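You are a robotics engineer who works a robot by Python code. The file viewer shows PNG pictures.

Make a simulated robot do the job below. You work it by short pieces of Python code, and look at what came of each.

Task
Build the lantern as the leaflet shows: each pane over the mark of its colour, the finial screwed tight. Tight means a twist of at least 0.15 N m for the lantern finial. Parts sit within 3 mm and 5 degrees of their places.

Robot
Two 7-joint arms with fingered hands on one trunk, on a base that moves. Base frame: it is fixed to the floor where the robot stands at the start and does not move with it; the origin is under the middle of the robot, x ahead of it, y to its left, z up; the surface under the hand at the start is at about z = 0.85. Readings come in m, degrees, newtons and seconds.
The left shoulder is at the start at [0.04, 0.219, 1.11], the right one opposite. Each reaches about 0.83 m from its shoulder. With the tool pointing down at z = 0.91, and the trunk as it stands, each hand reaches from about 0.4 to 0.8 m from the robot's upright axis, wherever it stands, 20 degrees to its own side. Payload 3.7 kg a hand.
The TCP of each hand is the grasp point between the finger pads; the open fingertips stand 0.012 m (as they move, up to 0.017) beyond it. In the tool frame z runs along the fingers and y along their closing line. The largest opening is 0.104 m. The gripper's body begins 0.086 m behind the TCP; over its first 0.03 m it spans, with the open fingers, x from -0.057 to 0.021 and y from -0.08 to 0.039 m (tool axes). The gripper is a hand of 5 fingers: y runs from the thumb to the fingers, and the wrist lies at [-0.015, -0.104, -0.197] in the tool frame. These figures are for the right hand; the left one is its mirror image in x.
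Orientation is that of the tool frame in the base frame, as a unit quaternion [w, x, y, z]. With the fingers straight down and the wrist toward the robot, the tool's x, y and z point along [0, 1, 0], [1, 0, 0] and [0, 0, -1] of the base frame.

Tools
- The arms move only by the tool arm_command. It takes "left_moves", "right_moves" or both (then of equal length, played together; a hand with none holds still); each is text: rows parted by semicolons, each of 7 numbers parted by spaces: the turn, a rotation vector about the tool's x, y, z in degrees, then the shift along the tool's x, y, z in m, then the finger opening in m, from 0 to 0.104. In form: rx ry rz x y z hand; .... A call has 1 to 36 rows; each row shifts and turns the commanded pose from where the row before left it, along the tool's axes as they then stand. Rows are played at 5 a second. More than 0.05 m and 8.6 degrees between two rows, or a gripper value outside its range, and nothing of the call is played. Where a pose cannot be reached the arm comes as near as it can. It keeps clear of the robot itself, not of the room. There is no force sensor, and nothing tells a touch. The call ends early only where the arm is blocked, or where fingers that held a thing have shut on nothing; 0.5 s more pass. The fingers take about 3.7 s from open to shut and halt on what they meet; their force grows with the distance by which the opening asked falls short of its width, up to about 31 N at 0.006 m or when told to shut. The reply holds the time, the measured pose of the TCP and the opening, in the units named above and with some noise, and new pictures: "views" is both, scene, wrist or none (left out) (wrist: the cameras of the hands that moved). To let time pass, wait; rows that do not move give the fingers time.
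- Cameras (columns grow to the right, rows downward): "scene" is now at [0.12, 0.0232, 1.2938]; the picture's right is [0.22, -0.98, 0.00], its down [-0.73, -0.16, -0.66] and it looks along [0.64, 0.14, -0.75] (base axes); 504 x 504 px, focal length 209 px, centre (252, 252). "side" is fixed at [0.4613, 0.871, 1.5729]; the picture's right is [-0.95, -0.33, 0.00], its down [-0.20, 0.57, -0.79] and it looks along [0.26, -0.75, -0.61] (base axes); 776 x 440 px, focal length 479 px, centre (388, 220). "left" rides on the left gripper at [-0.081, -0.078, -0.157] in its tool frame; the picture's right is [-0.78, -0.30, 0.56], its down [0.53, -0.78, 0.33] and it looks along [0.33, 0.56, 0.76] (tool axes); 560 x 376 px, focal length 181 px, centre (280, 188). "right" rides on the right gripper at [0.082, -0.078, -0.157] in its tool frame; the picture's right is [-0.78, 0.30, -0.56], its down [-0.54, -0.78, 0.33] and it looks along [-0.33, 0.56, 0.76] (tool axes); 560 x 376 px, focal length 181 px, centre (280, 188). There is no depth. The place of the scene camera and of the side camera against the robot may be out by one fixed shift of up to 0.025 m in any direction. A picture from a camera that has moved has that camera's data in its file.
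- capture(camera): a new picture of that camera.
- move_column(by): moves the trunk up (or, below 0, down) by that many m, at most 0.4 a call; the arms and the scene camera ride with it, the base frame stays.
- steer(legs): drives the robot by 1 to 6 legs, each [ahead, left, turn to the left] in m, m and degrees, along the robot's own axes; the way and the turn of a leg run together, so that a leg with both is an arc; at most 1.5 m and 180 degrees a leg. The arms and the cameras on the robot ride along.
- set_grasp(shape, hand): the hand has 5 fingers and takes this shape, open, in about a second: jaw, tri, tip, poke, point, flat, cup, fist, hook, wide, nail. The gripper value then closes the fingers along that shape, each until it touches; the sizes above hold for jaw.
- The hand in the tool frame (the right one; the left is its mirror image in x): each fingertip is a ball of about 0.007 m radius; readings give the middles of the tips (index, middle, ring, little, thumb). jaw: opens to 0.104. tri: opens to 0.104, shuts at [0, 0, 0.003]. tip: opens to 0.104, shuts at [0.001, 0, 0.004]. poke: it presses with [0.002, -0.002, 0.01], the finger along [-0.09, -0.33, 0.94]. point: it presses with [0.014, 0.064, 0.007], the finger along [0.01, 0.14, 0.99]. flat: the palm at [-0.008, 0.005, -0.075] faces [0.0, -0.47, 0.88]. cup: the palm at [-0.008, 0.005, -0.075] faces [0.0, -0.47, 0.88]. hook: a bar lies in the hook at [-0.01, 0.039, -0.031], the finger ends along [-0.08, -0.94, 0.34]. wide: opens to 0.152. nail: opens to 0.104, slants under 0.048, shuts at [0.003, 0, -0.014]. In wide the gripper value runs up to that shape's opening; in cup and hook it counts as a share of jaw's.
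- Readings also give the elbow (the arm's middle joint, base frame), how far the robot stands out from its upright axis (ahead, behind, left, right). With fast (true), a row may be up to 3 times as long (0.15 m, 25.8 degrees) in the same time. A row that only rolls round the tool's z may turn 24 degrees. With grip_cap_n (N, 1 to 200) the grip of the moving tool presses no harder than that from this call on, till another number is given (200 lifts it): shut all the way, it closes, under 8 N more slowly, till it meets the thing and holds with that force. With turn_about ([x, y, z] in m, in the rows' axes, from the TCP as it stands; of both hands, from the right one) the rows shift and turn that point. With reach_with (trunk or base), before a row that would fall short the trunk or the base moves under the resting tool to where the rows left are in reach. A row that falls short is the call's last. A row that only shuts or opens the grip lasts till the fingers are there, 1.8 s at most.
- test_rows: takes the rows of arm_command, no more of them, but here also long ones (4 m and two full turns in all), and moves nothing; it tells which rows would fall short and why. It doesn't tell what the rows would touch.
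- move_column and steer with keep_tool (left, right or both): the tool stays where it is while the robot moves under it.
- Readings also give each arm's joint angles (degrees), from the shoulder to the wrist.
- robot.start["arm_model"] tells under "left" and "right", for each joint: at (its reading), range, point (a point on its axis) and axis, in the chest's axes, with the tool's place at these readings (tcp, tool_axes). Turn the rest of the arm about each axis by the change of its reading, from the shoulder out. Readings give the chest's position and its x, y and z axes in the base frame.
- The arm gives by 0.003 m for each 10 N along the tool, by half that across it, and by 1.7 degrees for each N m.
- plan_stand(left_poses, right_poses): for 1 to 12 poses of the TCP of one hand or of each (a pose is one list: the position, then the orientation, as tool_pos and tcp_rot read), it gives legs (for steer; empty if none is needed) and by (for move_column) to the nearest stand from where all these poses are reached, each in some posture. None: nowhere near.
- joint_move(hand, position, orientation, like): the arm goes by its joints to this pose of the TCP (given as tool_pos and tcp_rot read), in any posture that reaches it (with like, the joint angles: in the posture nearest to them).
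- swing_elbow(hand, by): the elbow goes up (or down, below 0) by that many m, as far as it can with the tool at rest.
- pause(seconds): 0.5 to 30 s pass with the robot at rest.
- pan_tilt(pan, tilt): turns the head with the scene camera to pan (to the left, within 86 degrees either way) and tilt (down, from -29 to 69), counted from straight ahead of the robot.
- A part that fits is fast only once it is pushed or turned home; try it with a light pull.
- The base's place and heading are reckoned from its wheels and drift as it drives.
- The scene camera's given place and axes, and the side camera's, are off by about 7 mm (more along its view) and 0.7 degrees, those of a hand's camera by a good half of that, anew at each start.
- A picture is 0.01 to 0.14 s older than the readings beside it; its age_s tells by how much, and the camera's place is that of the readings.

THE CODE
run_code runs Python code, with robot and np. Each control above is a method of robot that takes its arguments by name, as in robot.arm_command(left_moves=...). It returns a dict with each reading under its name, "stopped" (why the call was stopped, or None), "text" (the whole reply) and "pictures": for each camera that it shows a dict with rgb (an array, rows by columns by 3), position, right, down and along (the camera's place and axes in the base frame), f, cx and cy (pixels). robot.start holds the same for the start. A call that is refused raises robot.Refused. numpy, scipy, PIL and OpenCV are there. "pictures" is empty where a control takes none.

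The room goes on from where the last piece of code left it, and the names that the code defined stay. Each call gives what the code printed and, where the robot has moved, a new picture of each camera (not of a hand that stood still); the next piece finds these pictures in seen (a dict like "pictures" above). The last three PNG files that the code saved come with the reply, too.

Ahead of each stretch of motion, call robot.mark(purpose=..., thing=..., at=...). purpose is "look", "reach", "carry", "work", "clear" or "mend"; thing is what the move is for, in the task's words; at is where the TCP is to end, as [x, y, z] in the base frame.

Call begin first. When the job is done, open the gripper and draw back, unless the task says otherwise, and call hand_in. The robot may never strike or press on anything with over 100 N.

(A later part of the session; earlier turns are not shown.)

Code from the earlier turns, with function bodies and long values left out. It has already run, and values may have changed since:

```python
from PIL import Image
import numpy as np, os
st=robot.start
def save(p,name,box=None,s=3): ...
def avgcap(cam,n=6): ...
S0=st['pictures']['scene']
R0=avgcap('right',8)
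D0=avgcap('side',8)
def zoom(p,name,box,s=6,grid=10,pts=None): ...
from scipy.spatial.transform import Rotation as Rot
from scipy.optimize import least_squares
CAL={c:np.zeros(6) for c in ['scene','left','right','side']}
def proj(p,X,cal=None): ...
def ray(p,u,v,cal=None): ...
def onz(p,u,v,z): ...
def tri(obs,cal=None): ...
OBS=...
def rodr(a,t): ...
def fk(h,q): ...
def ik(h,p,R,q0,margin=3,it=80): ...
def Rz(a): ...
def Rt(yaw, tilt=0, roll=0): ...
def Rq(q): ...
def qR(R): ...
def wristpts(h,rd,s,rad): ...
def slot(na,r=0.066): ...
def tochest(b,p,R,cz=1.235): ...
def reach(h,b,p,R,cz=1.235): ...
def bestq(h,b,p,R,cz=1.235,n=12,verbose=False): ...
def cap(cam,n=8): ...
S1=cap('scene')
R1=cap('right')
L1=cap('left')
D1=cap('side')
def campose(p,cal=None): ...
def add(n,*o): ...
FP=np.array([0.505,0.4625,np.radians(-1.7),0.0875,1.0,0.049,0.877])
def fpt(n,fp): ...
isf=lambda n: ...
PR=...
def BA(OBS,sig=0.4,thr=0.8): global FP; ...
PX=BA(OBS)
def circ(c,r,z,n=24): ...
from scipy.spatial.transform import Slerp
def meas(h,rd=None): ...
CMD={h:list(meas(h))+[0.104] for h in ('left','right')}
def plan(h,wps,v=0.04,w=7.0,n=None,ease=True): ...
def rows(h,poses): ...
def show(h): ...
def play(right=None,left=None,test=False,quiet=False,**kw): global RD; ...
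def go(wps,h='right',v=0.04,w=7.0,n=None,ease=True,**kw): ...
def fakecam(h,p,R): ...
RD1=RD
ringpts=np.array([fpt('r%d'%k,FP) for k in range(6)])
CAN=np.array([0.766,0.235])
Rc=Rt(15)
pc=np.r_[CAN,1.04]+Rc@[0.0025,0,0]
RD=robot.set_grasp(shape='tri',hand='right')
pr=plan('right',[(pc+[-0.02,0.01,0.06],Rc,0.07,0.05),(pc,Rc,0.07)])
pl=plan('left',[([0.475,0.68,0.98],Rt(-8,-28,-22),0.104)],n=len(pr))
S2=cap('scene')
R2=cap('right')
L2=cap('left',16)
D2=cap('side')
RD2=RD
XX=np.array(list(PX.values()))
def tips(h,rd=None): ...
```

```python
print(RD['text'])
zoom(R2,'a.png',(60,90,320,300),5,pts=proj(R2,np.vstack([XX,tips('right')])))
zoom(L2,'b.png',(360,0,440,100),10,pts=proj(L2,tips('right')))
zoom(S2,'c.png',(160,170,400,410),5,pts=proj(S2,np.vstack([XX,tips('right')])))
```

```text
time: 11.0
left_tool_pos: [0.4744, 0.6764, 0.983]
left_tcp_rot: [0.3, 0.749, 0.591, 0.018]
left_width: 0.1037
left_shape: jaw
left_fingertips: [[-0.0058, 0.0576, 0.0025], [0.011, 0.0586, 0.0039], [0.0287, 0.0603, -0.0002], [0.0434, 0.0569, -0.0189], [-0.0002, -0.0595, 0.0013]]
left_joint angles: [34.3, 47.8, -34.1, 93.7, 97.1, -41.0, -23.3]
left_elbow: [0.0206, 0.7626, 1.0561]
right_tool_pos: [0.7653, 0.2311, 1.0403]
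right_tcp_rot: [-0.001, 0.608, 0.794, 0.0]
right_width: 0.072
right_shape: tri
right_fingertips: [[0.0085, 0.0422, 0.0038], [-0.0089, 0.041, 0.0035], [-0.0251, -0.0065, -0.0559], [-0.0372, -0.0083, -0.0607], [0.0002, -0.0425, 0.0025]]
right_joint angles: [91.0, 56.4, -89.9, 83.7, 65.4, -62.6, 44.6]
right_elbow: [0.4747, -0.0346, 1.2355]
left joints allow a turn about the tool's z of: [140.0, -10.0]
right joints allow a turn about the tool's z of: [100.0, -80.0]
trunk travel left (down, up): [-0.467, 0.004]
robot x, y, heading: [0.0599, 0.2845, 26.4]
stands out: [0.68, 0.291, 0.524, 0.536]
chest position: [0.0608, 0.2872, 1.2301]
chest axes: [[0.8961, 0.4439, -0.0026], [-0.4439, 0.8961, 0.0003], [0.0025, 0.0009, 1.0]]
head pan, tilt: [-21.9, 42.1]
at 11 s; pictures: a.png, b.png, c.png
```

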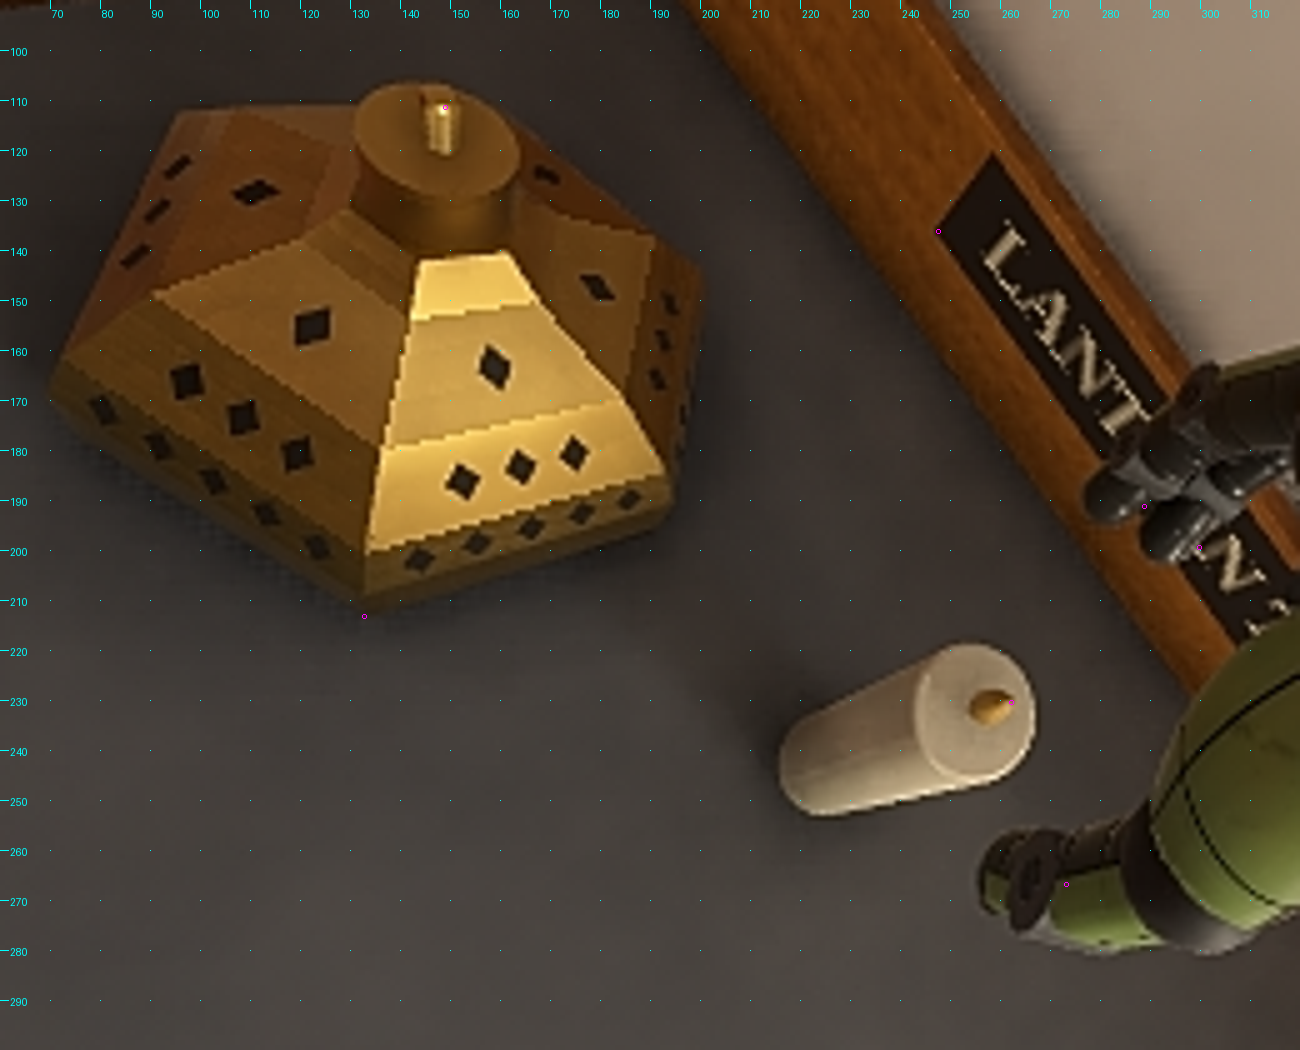

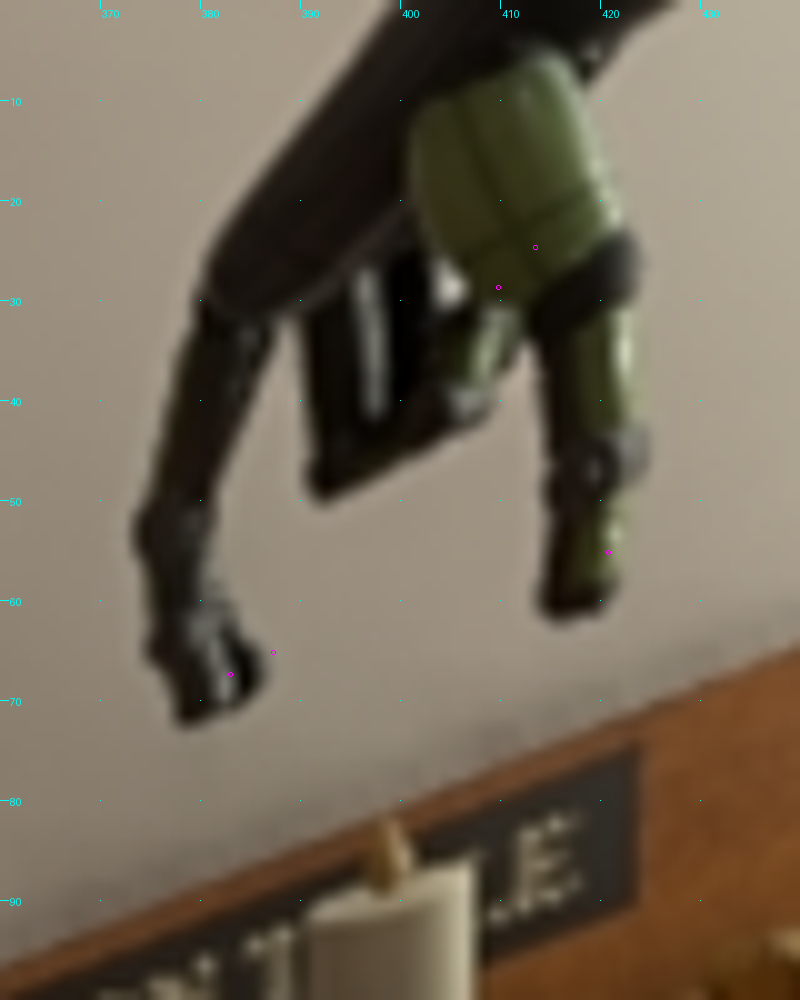

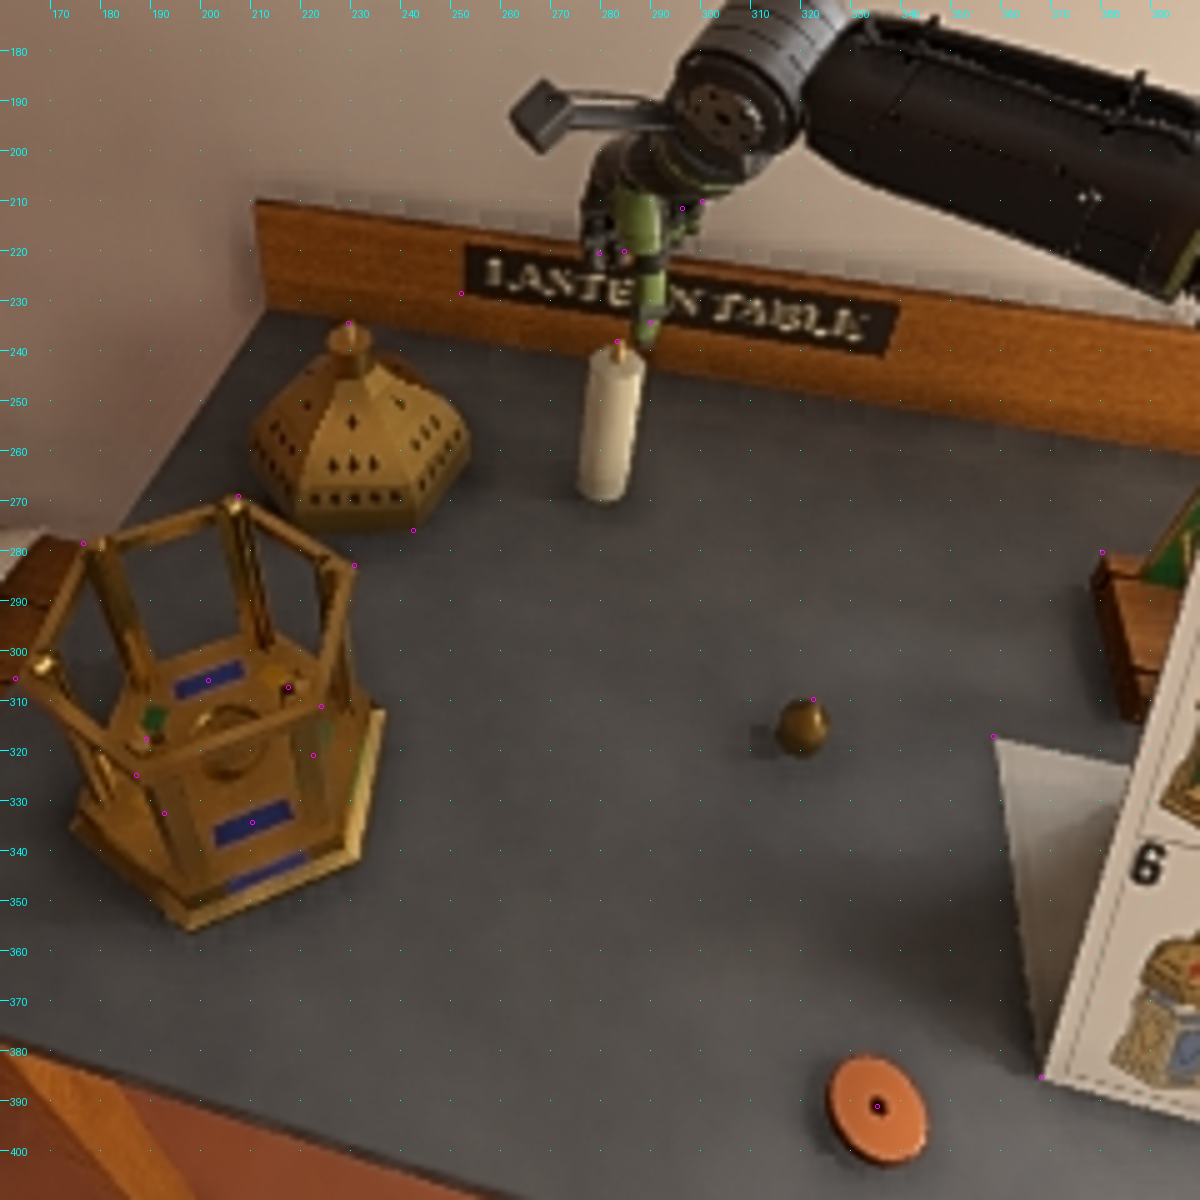

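```python
import cv2
from scipy import ndimage as ndi
def blob(p,u,v,r=3):
    g=(p['rgb'].astype(float)/255).mean(2)
    for _ in range(4):
        y,x=np.mgrid[int(v-r-1):int(v+r+2),int(u-r-1):int(u+r+2)];d=np.hypot(x+.5-u,y+.5-v);G=g[y,x]
        bg=np.median(G[(d>r-.7)&(d<r+.7)]);w=np.clip(bg*.92-G,0,None)*(d<r)
        u,v=((x+.5)*w).sum()/w.sum(),((y+.5)*w).sum()/w.sum()
    return (p,u,v)
add('dA',blob(R2,111,128.3,5.5),blob(D0,298.5,361,5),blob(S2,221.3,250.8,2),blob(L1,485,77.5,4),blob(L2,333.2,139.4,3),blob(R1,272,171.5,2.5))
add('dB',blob(R2,122.3,155.3,6),blob(D0,316.3,346,4.5),blob(S0,178.8,178.3,2.5),blob(S2,230.3,254.3,2.5),blob(S1,231,254.3,2.5),blob(L1,509.6,75,4),blob(L2,348.3,135,2.5),blob(R1,275,181,2.5))
add('dC',blob(R2,158.8,163.4,6),blob(D0,312,328.3,3.3),blob(S0,189.8,175.8,2.2),blob(S2,239.8,250.8,2),blob(L1,526,61.2,3.5),blob(R0,129,8.8,4))
add('dF',blob(D0,275.6,357.2,5),blob(L1,477.3,67.2,4))
add('eB',blob(R2,108.5,173.3,5.5),blob(D0,329.8,356,3.5),blob(S0,178.2,187,2),blob(L1,511,88.4,4),blob(R0,102.8,12.8,4))
add('eC',blob(R2,164,183.3,5),blob(S0,195,183,1.8),blob(R0,135.7,25.3,3))
add('eA',blob(D0,302.5,380,4.5),blob(L1,474,91,3),blob(L2,331.8,150.7,2.6))
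add('wick',(R2,262,230.6),(L2,399.2,82.3));add('stud',(R2,148.6,111.8),(L2,334,111));add('signBL',(R2,247.3,136.4));add('roofc',(R2,133,213))
add('fintip',(L2,541.8,103));add('rackc',(L2,521.3,77.3))
add('r2',(L2,406.5,151.8));add('r3',(L2,530.7,127));add('r4',(L2,527,94));add('r1',(L2,353.5,136.5))
add('m0',(L2,387.5,191.5));add('m4',(L2,451.3,183))
OBS['r2']=[o for o in OBS['r2'] if o[0] is not D0 and o[0] is not S1];OBS['r0']=[o for o in OBS['r0'] if o[0] is not S1]
OBS['washer']=[blob(p,u,v,{'scene':3,'left':5.5,'right':4,'side':3.5}[p['cam']]) for p,u,v in OBS['washer']]+[blob(S2,335.5,391,3)]
T=tips('right',RD2)
KNOWN=[(R2,T[0],282.5,188,1.0),(R2,T[1],294,196,1.0),(R2,T[4],263,265,1.5),(L2,T[0],379.3,69,.8),(L2,T[4],417.5,58.5,.8),(D2,T[0],318.2,229.7,.8),(D2,T[4],366.3,227.8,.8),(S2,T[4],289.3,237,.8)]
def BA(OBS,sig=0.35,thr=0.8,allp=True):
    global FP
    names=[n for n in OBS if not isf(n)]; cams=list(CAL);nc=6*len(cams)
    X0=np.array([tri(OBS[n]) for n in names])
    pics={}
    for n in OBS:
        for p,u,v in OBS[n]:
            e=pics.setdefault(id(p),[p,[],[],[]]);e[1].append(n);e[2].append((u,v));e[3].append([0.15 if (n=='washer' or (len(n)==2 and n[0] in 'de')) else sig])
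    def un(x):
        cal={c:x[6*i:6*i+6] for i,c in enumerate(cams)};fp=x[nc:nc+7]
        X=dict(zip(names,x[nc+7:].reshape(-1,3)))
        for n in OBS:
            if isf(n): X[n]=fpt(n,fp)
        return cal,fp,X
    def f(x):
        cal,fp,X=un(x);r=[]
        for p,ns,uv,sg in pics.values(): r.append(((proj(p,np.array([X[n] for n in ns]),cal)-uv)/sg).ravel())
        for p,Xk,u,v,sg in KNOWN: r.append((proj(p,Xk,cal)[0]-[u,v])/sg)
        for c in cams: r.append(cal[c]/PR[c])
        return np.concatenate(r)
    s=least_squares(f,np.r_[np.concatenate([CAL[c] for c in cams]),FP,X0.ravel()],loss='soft_l1',x_scale=0.01)
    cal,fp,X=un(s.x);sd=np.sqrt(np.diag(np.linalg.inv(s.jac.T@s.jac)))
    for n in OBS:
        e=[(p['cam'],p['stand'],np.round(proj(p,X[n],cal)[0]-[u,v],1).tolist()) for p,u,v in OBS[n]]
        e=[x for x in e if np.hypot(*x[2])>thr]
        if allp or e: print(n,X[n],e)
    print('known',[(p['cam'],np.round(proj(p,Xk,cal)[0]-[u,v],1).tolist()) for p,Xk,u,v,sg in KNOWN])
    for i,c in enumerate(cams): print(c,cal[c][:3],np.degrees(cal[c][3:]),'sd',sd[6*i:6*i+3],np.degrees(sd[6*i+3:6*i+6]))
    print('FP',fp,np.degrees(fp[2]),sd[nc:nc+7])
    FP=fp;CAL.update(cal);return X
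PX=BA(OBS)
```

```text
washer [0.3544 0.1093 0.8606] [('scene', 0, [0.3, 0.8]), ('scene', 0, [-0.3, -1.6])]
fintip [0.5567 0.1119 0.8932] [('scene', 0, [-0.8, -1.0]), ('left', 1, [0.7, 0.6])]
wick [0.766  0.2306 0.9951] []
leafBL [0.3751 0.0248 0.8543] [('scene', 0, [-0.3, -1.8])]
leafTR [ 0.4479 -0.4209  1.1107] []
leafBR [ 0.3011 -0.391   0.8494] [('scene', 0, [0.0, 1.5]), ('scene', 0, [-1.2, -0.3])]
leafTL [ 0.5227 -0.0028  1.1141] [('scene', 0, [0.8, 0.7])]
leafback [ 0.5638 -0.0079  0.8551] []
roofc [0.7091 0.371  0.8529] []
rackc [ 0.7009 -0.1143  0.8802] [('left', 1, [0.7, 0.9])]
g1TL [ 0.6722 -0.122   1.0055] []
b1TL [ 0.6049 -0.1096  1.0058] []
signBL [0.9476 0.3523 0.9015] []
m4 [0.5051 0.4059 0.88  ] [('side', 0, [0.3, -1.0])]
g1TR [ 0.6604 -0.1872  1.0041] []
a1TL [ 0.6567 -0.2194  1.0033] []
stud [0.7774 0.4204 0.9922] [('right', 1, [-0.0, -0.9]), ('left', 1, [1.1, 0.4])]
r0 [0.5941 0.4546 1.0028] []
r1 [0.5525 0.5317 1.0028] [('left', 1, [-0.6, 1.3])]
r2 [0.4649 0.5342 1.0028] [('scene', 0, [-0.9, 0.9])]
r3 [0.4189 0.4596 1.0028] [('left', 0, [-1.1, -0.1])]
r4 [0.4606 0.3825 1.0028] [('right', 1, [0.5, 0.7])]
r5 [0.5481 0.38   1.0028] [('left', 0, [-0.6, -0.7])]
m0 [0.5516 0.4815 0.88  ] []
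m1 [0.508  0.5083 0.88  ] []
m2 [0.4629 0.484  0.88  ] []
m3 [0.4615 0.4328 0.88  ] []
m5 [0.5501 0.4303 0.88  ] []
dA [0.7548 0.4534 0.9317] []
dB [0.7397 0.4173 0.9316] []
dC [0.7631 0.3862 0.9317] []
dF [0.794  0.4576 0.9309] []
eB [0.7179 0.4147 0.9101] []
eC [0.7548 0.3662 0.9103] []
eA [0.7417 0.471  0.9099] []
known [('right', [1.4, 1.7]), ('right', [0.8, 1.8]), ('right', [4.2, -1.0]), ('left', [1.6, 1.1]), ('left', [0.5, 0.2]), ('side', [-0.2, 0.0]), ('side', [-1.7, -0.3]), ('scene', [-0.4, -1.1])]
scene [ 0.0092 -0.0088 -0.0095] [ 0.7563 -0.1196  0.079 ] sd [0.0015 0.0015 0.0009] [0.1057 0.1161 0.1001]
left [-0.0018 -0.0011  0.0042] [-0.0233  0.3648  0.0903] sd [0.001 0.001 0.001] [0.0984 0.0809 0.0602]
right [-0.0006  0.0002 -0.0034] [ 0.2643 -0.0224  0.7726] sd [0.0008 0.0009 0.0008] [0.04   0.0713 0.0789]
side [ 0.0047 -0.0176  0.0059] [-0.2955  0.1483  0.9042] sd [0.0016 0.0019 0.0014] [0.1134 0.1017 0.1045]
st0 [-0.002  -0.0008 -0.    ] [-0.0083  0.0048 -0.2034] sd [0.0008 0.0012 0.0004] [0.0291 0.0265 0.0707]
FP [ 0.5065  0.4571 -0.0284  0.0876  1.0028  0.0512  0.88  ] -1.6255372508642343 [0.0005 0.0007 0.0023 0.0002 0.0009 0.0003 0.0009]
at 11 s; pictures: none, as the robot has not moved
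```

```python
def sync(h='right'): CMD[h][0]=meas(h)[0]
sync();sync('left')
robot.mark(purpose="reach",thing="candle",at=[0.766,0.2306,0.968])
go([([0.766,0.2306,0.968],Rc,0.056)],v=0.022)
Rg=cap('right',4)
go([(CMD['right'][0],Rc,0.0)],grip_cap_n=15)
print(RD['right_fingertips'])
R3=cap('right',4);D3=cap('side',4)
zoom(Rg,'a.png',(200,170,340,300),6)
zoom(R3,'b.png',(200,170,340,300),6)
zoom(D3,'c.png',(290,190,410,310),7)
```

```text
right t 12.4 pos [0.7658 0.2351 0.9655] err mm [-0.2  4.5 -2.5] rot err [0.07 0.09 0.11] w 0.0554 q [84.5, 55.4, -93.5, 82.2, 60.5, -54.1, 49.3] elbow [0.4776, -0.0291, 1.2093] chest z 1.2299
right t 14.3 pos [0.7659 0.2348 0.9658] err mm [-0.1  4.2 -2.2] rot err [ 0.07  0.09 -0.05] w 0.0306 q [84.5, 55.4, -93.6, 82.2, 60.5, -54.1, 49.3] elbow [0.4776, -0.0291, 1.2093] chest z 1.23
[[0.0087, 0.0194, 0.0039], [-0.0095, 0.0232, 0.0034], [-0.0255, -0.007, -0.0592], [-0.0365, -0.0069, -0.0665], [-0.0004, -0.0234, 0.0036]]
at 14 s; pictures: scene, right, side, a.png, b.png, c.png
```

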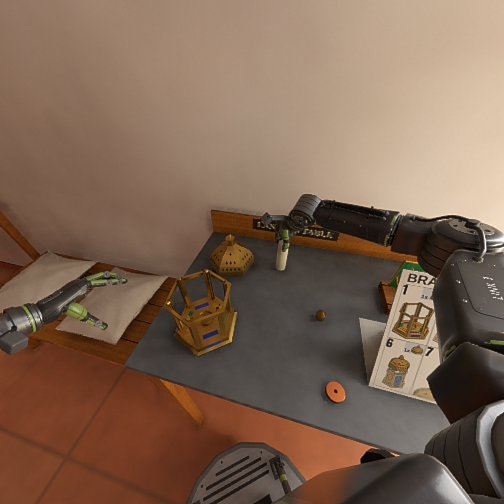

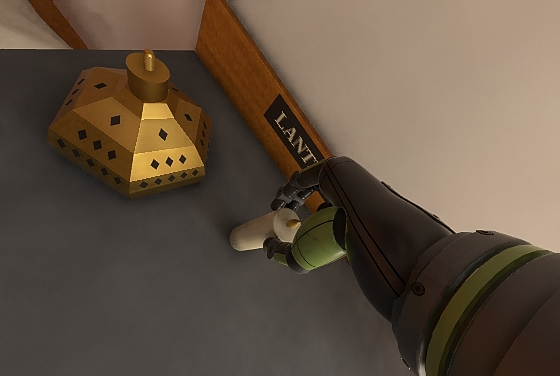

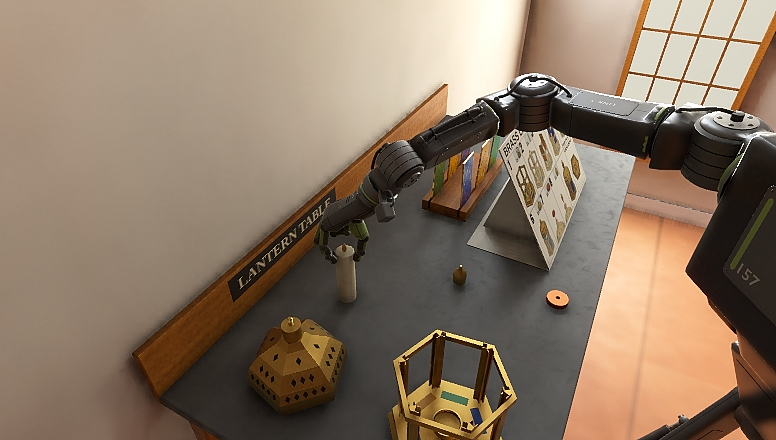

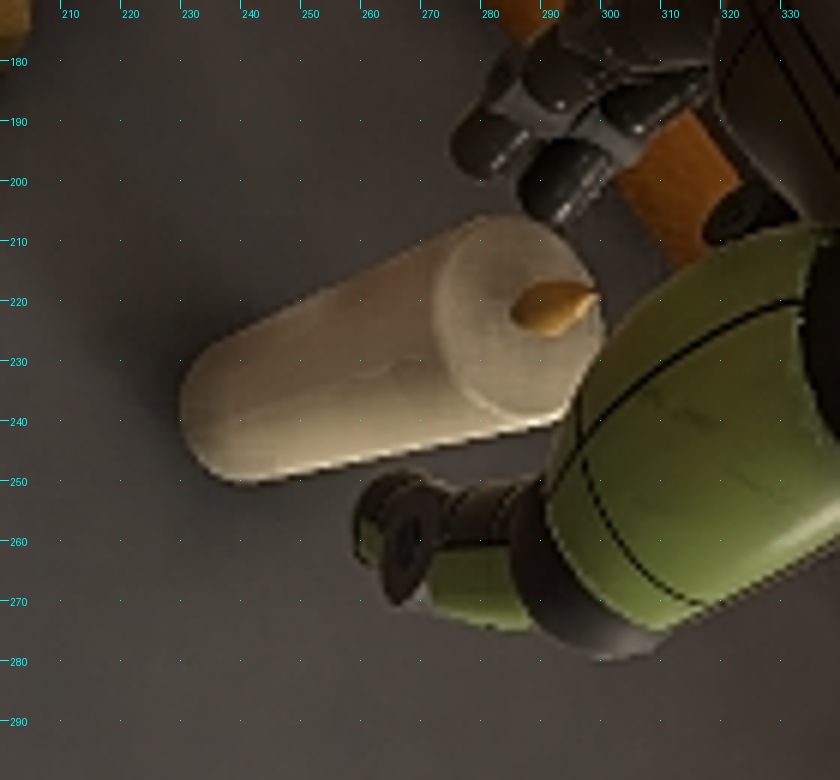

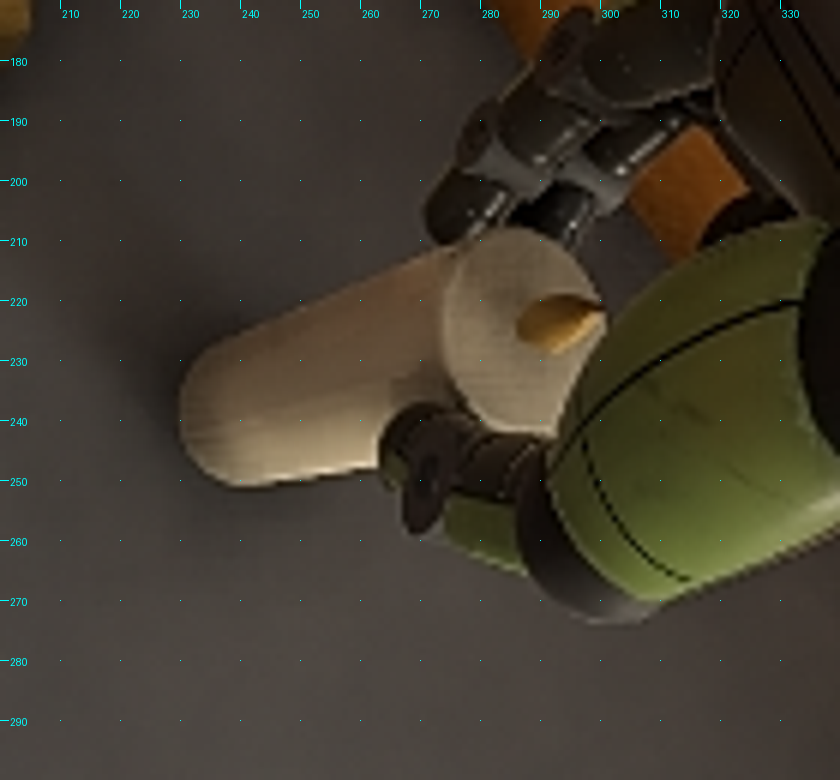

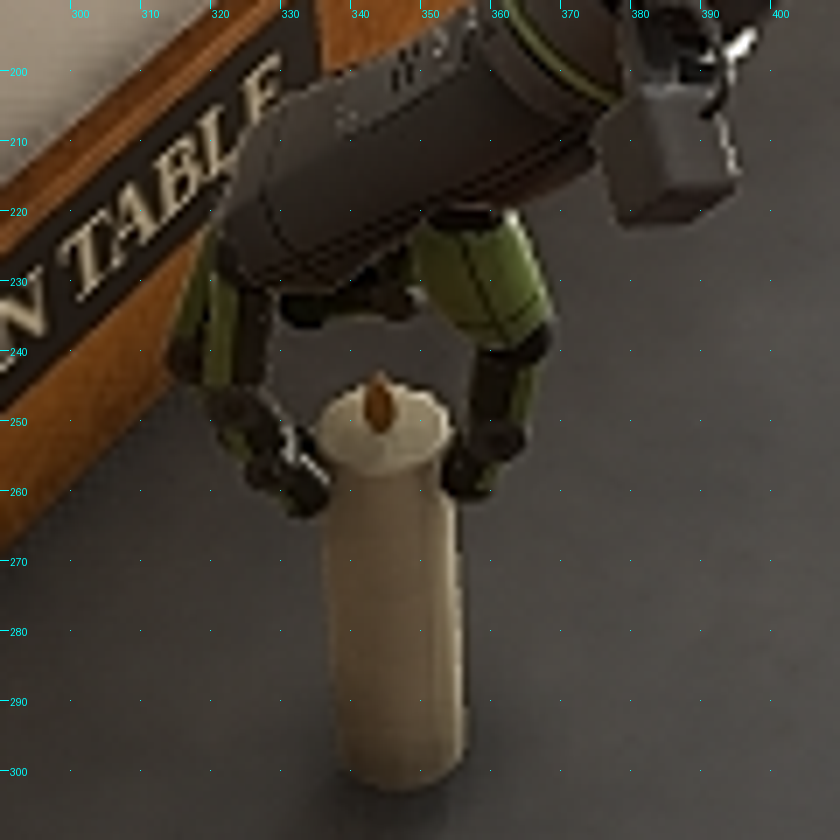

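```python
def camtool(p,rd,h):
    t,Q=meas(h,rd);R=np.array([p['right'],p['down'],p['along']]).T
    return Q.T@(p['position']-t),np.degrees(Rot.from_matrix(Q.T@R).as_rotvec())
for nm,p,rd in [('st',st['pictures']['right'],st),('R0',R0,st),('R1',R1,RD1),('R2',R2,RD2),('R3',R3,RD),('seen',seen['right'],RD)]: print(nm,*camtool(p,rd,'right'),p['age_s'])
for nm,p,rd in [('st',st['pictures']['left'],st),('L1',L1,RD1),('L2',L2,RD2),('L2now',L2,RD)]: print(nm,*camtool(p,rd,'left'))
print(RD['text']);print(RD['pictures'].keys())
```

```text
st [ 0.0828 -0.0778 -0.1565] [-38.7918  38.3861 143.6265] 0.089
R0 [ 0.0828 -0.0777 -0.1568] [-38.8403  38.3023 143.6063] 0.092
R1 [ 0.0819 -0.0781 -0.1577] [-38.7902  38.5862 143.6528] 0.063
R2 [ 0.0839 -0.077  -0.1568] [-38.6962  38.6683 143.6174] 0.074
R3 [ 0.0811 -0.0793 -0.1575] [-38.6044  38.5446 143.4687] 0.065
seen [ 0.0811 -0.0793 -0.1575] [-38.6044  38.5446 143.4687] 0.065
st [-0.0801 -0.0781 -0.1578] [ -38.5853  -38.3267 -143.6308]
L1 [-0.0805 -0.0773 -0.1584] [ -38.4803  -38.4838 -143.7478]
L2 [-0.0808 -0.0766 -0.1586] [ -38.6711  -38.4801 -143.6809]
L2now [-0.0809 -0.0767 -0.1588] [ -38.6711  -38.4801 -143.6809]
time: 14.3
left_tool_pos: [0.4746, 0.6764, 0.9829]
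left_tcp_rot: [0.3, 0.749, 0.591, 0.018]
left_width: 0.1037
left_shape: jaw
left_fingertips: [[-0.0058, 0.0576, 0.0025], [0.011, 0.0586, 0.0039], [0.0287, 0.0603, -0.0002], [0.0434, 0.0569, -0.0189], [-0.0002, -0.0595, 0.0013]]
left_joint angles: [34.9, 48.4, -35.3, 93.7, 97.9, -40.2, -23.4]
left_elbow: [0.0209, 0.7652, 1.0614]
right_tool_pos: [0.7659, 0.2348, 0.9658]
right_tcp_rot: [-0.001, 0.609, 0.793, 0.0]
right_width: 0.0306
right_shape: tri
right_fingertips: [[0.0087, 0.0194, 0.0039], [-0.0095, 0.0232, 0.0034], [-0.0255, -0.007, -0.0592], [-0.0365, -0.0069, -0.0665], [-0.0004, -0.0234, 0.0036]]
right_joint angles: [84.5, 55.4, -93.6, 82.2, 60.5, -54.1, 49.3]
right_elbow: [0.4776, -0.0291, 1.2093]
right joints allow a turn about the tool's z of: [100.0, -80.0]
trunk travel left (down, up): [-0.467, 0.004]
robot x, y, heading: [0.0599, 0.2845, 26.4]
stands out: [0.67, 0.291, 0.526, 0.534]
chest position: [0.0609, 0.2873, 1.23]
chest axes: [[0.8961, 0.4439, -0.0028], [-0.4439, 0.8961, 0.0003], [0.0026, 0.001, 1.0]]
head pan, tilt: [-21.9, 42.1]
dict_keys([])
at 14 s; pictures: none, as the robot has not moved
```

```python
FC=FP[:2].copy()
robot.mark(purpose="carry",thing="candle",at=[float(FC[0]),float(FC[1]),0.993])
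sync();p0=CMD['right'][0].copy();zg=p0[2]
Rci=Rt(40)
wps=[(p0+[0,0,0.06],Rc,0,0.04,0.025),(np.r_[0.62,0.36,1.165],Rt(32),0,0.08),(np.r_[FC,1.16],Rci,0,0.025),(np.r_[FC,1.03],Rci,0,0,0.025)]
go(wps,test=True)
go(wps,views='wrist')
print(camtool(RD['pictures']['right'],RD,'right'))
Ra=cap('right',2);print(camtool(Ra,RD,'right'))
RD=robot.pause(seconds=0.5);show('right')
R4=cap('right');L4=cap('left',12);D4=cap('side');S4=cap('scene');RD4=RD
print(camtool(R4,RD,'right'),camtool(L4,RD,'left'),RD['right_fingertips'])
zoom(R4,'a.png',(170,140,350,320),6)
zoom(L4,'b.png',(340,40,560,270),5)
zoom(D4,'c.png',(380,290,530,440),7)
```

```text
19 every row is in reach
right fingertips at the last pose, as now bent (base frame): [[0.514, 0.474, 1.029], [0.529, 0.463, 1.03], [0.516, 0.432, 1.093], [0.523, 0.423, 1.099], [0.488, 0.441, 1.03]]
right t 19.3 pos [0.5047 0.4557 1.0324] err mm [-1.8 -1.4  2.4] rot err [ 0.2   0.16 -0.05] w 0.0286 q [94.0, 32.8, -94.3, 115.5, 56.4, -74.6, 75.2] elbow [0.5046, 0.0914, 1.2463] chest z 1.2294
(array([ 0.0806, -0.0786, -0.1572]), array([-38.7404,  38.422 , 143.7064]))
(array([ 0.0806, -0.0786, -0.1572]), array([-38.7404,  38.422 , 143.7064]))
right t 19.8 pos [0.5047 0.4558 1.0323] err mm [-1.8 -1.3  2.3] rot err [ 0.2   0.16 -0.05] w 0.0286 q [94.0, 32.8, -94.3, 115.5, 56.4, -74.6, 75.2] elbow [0.5046, 0.0914, 1.2463] chest z 1.2294
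(array([ 0.0806, -0.0785, -0.1572]), array([-38.7175,  38.3835, 143.7502])) (array([-0.0827, -0.0779, -0.1576]), array([ -38.7832,  -38.4146, -143.6228])) [[0.0088, 0.0172, 0.0046], [-0.0078, 0.0227, 0.003], [-0.0248, -0.0037, -0.0658], [-0.0368, -0.0056, -0.0701], [-0.0008, -0.0231, 0.0031]]
at 20 s; pictures: scene, right, side, a.png, b.png, c.png
```

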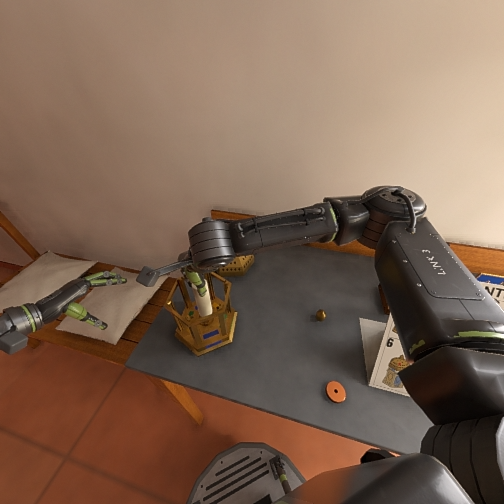

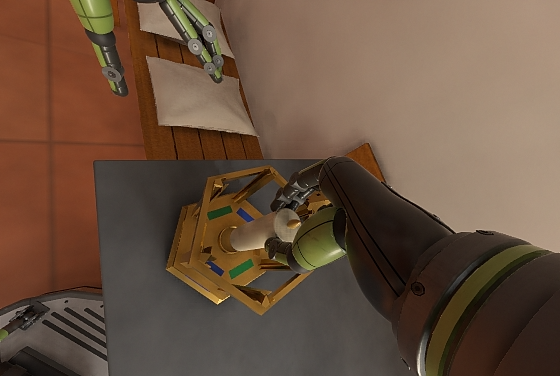

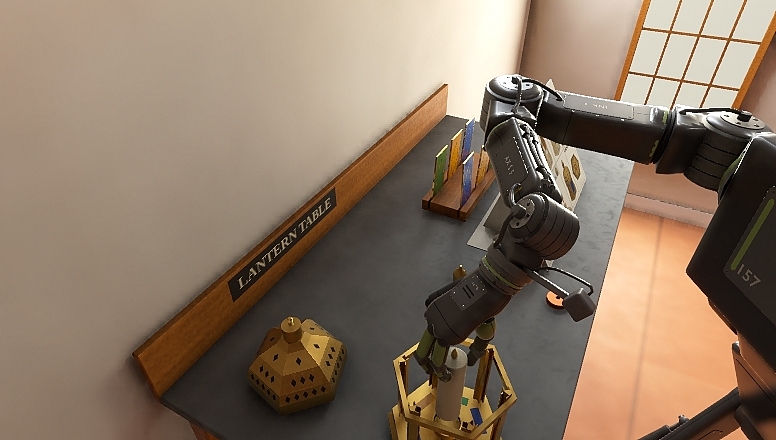

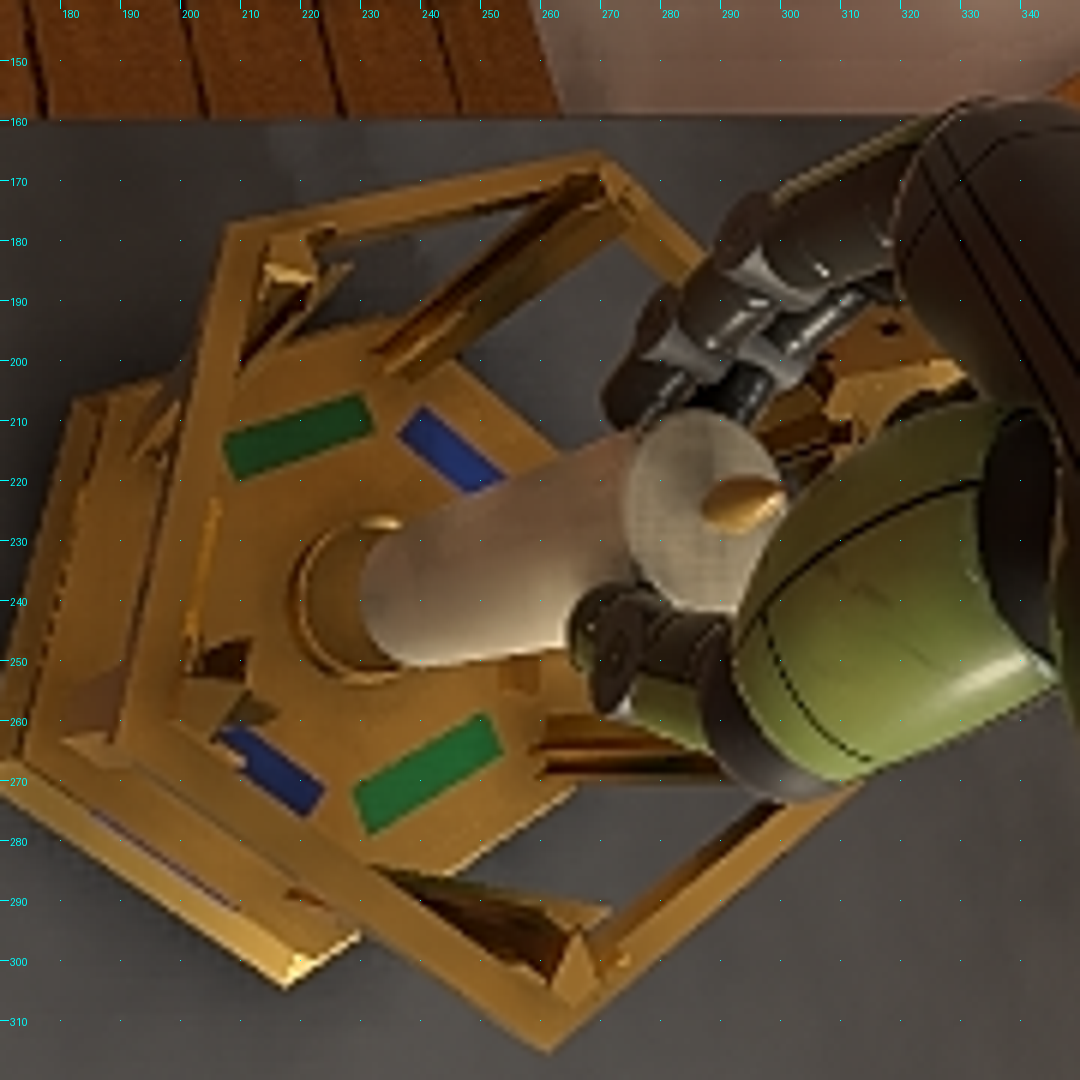

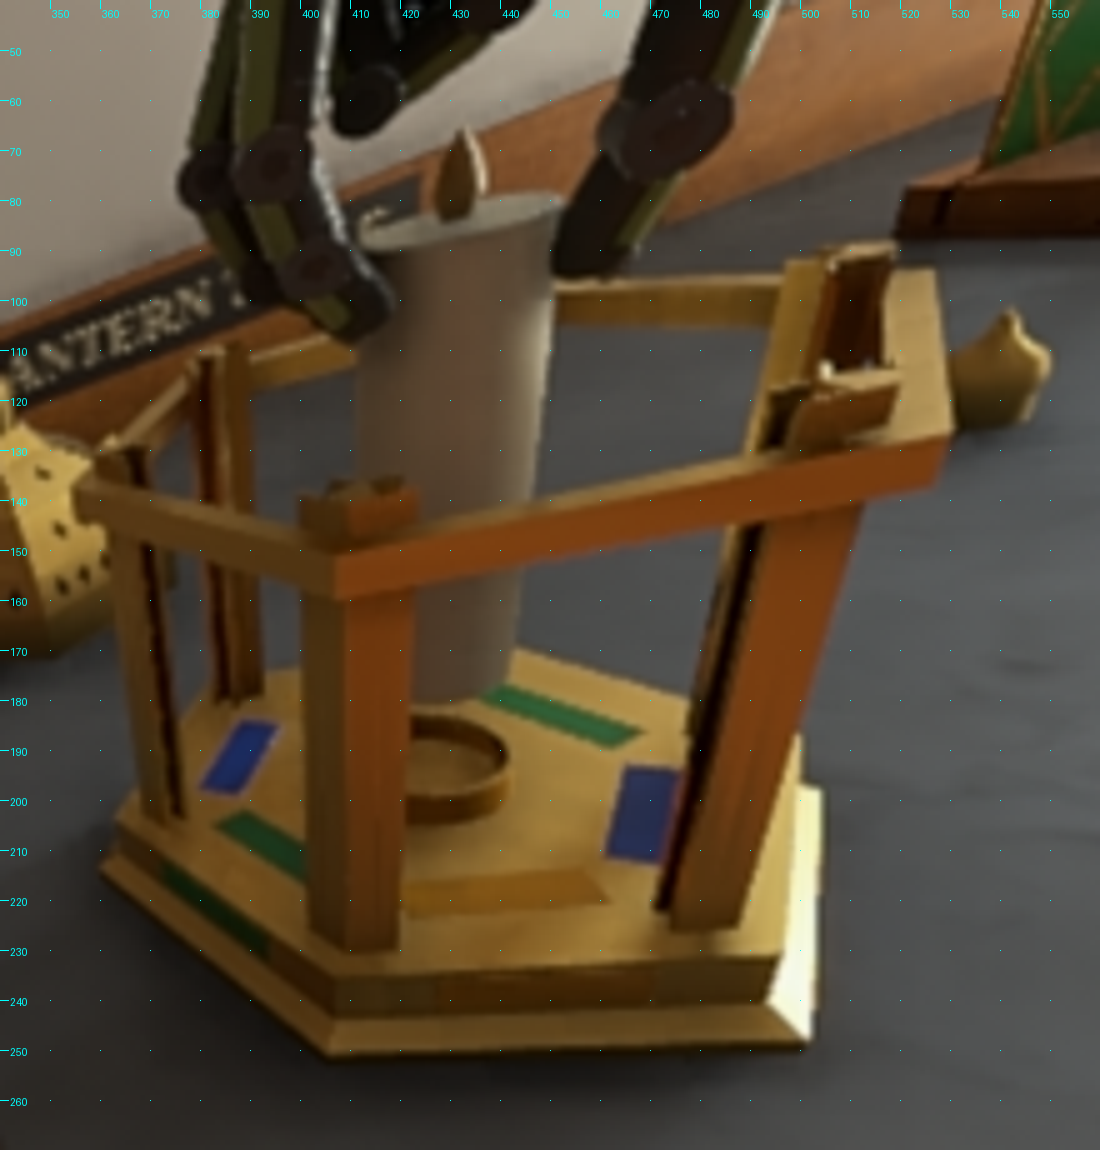

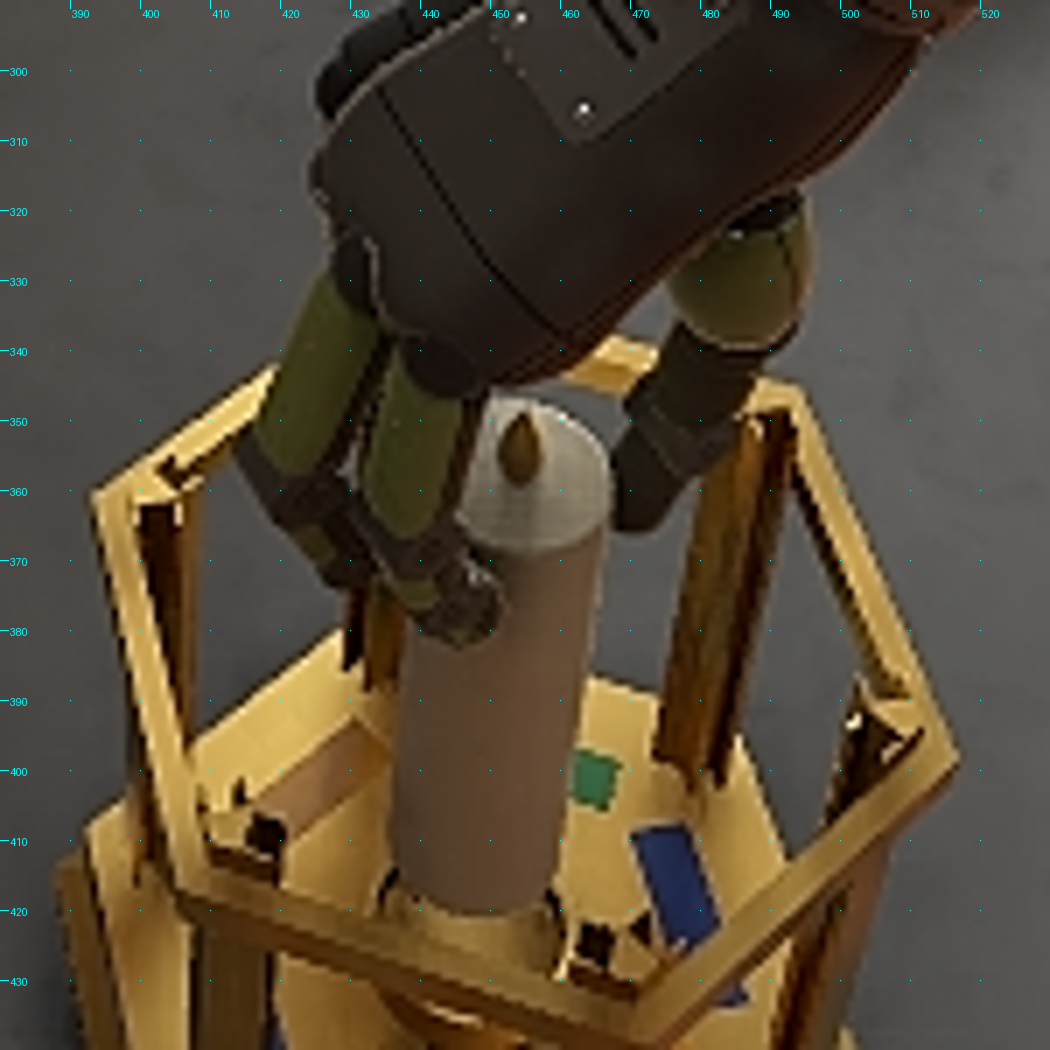

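```python
def gam(p,g=0.7):
    q=dict(p);q['rgb']=(255*(p['rgb']/255.)**g).astype(np.uint8);return q
def tile(ims,name,cols=2):
    w=max(i.width for i in ims);h=max(i.height for i in ims);n=len(ims)
    T=Image.new('RGB',(w*min(cols,n),h*((n+cols-1)//cols)))
    for k,i in enumerate(ims): T.paste(i,((k%cols)*w,(k//cols)*h))
    T.save(name)
R4=cap('right',24)
Z=lambda p,box,s,**k: zoom(p,'/tmp/_t.bmp',box,s,**k)
tile([Z(gam(R4),b,14,grid=5) for b in [(245,278,287,320),(185,235,227,277),(198,168,240,210),(245,158,287,200)]],'a.png')
tile([Z(gam(D1),b,18,grid=5) for b in [(422,322,454,354),(472,335,504,367),(492,378,524,410),(398,395,430,427)]],'b.png')
tile([Z(gam(L4),b,14,grid=5) for b in [(490,84,532,126),(420,85,462,127),(390,125,432,167),(460,195,502,237)]],'c.png')
```

```text
at 20 s; pictures: a.png, b.png, c.png
```

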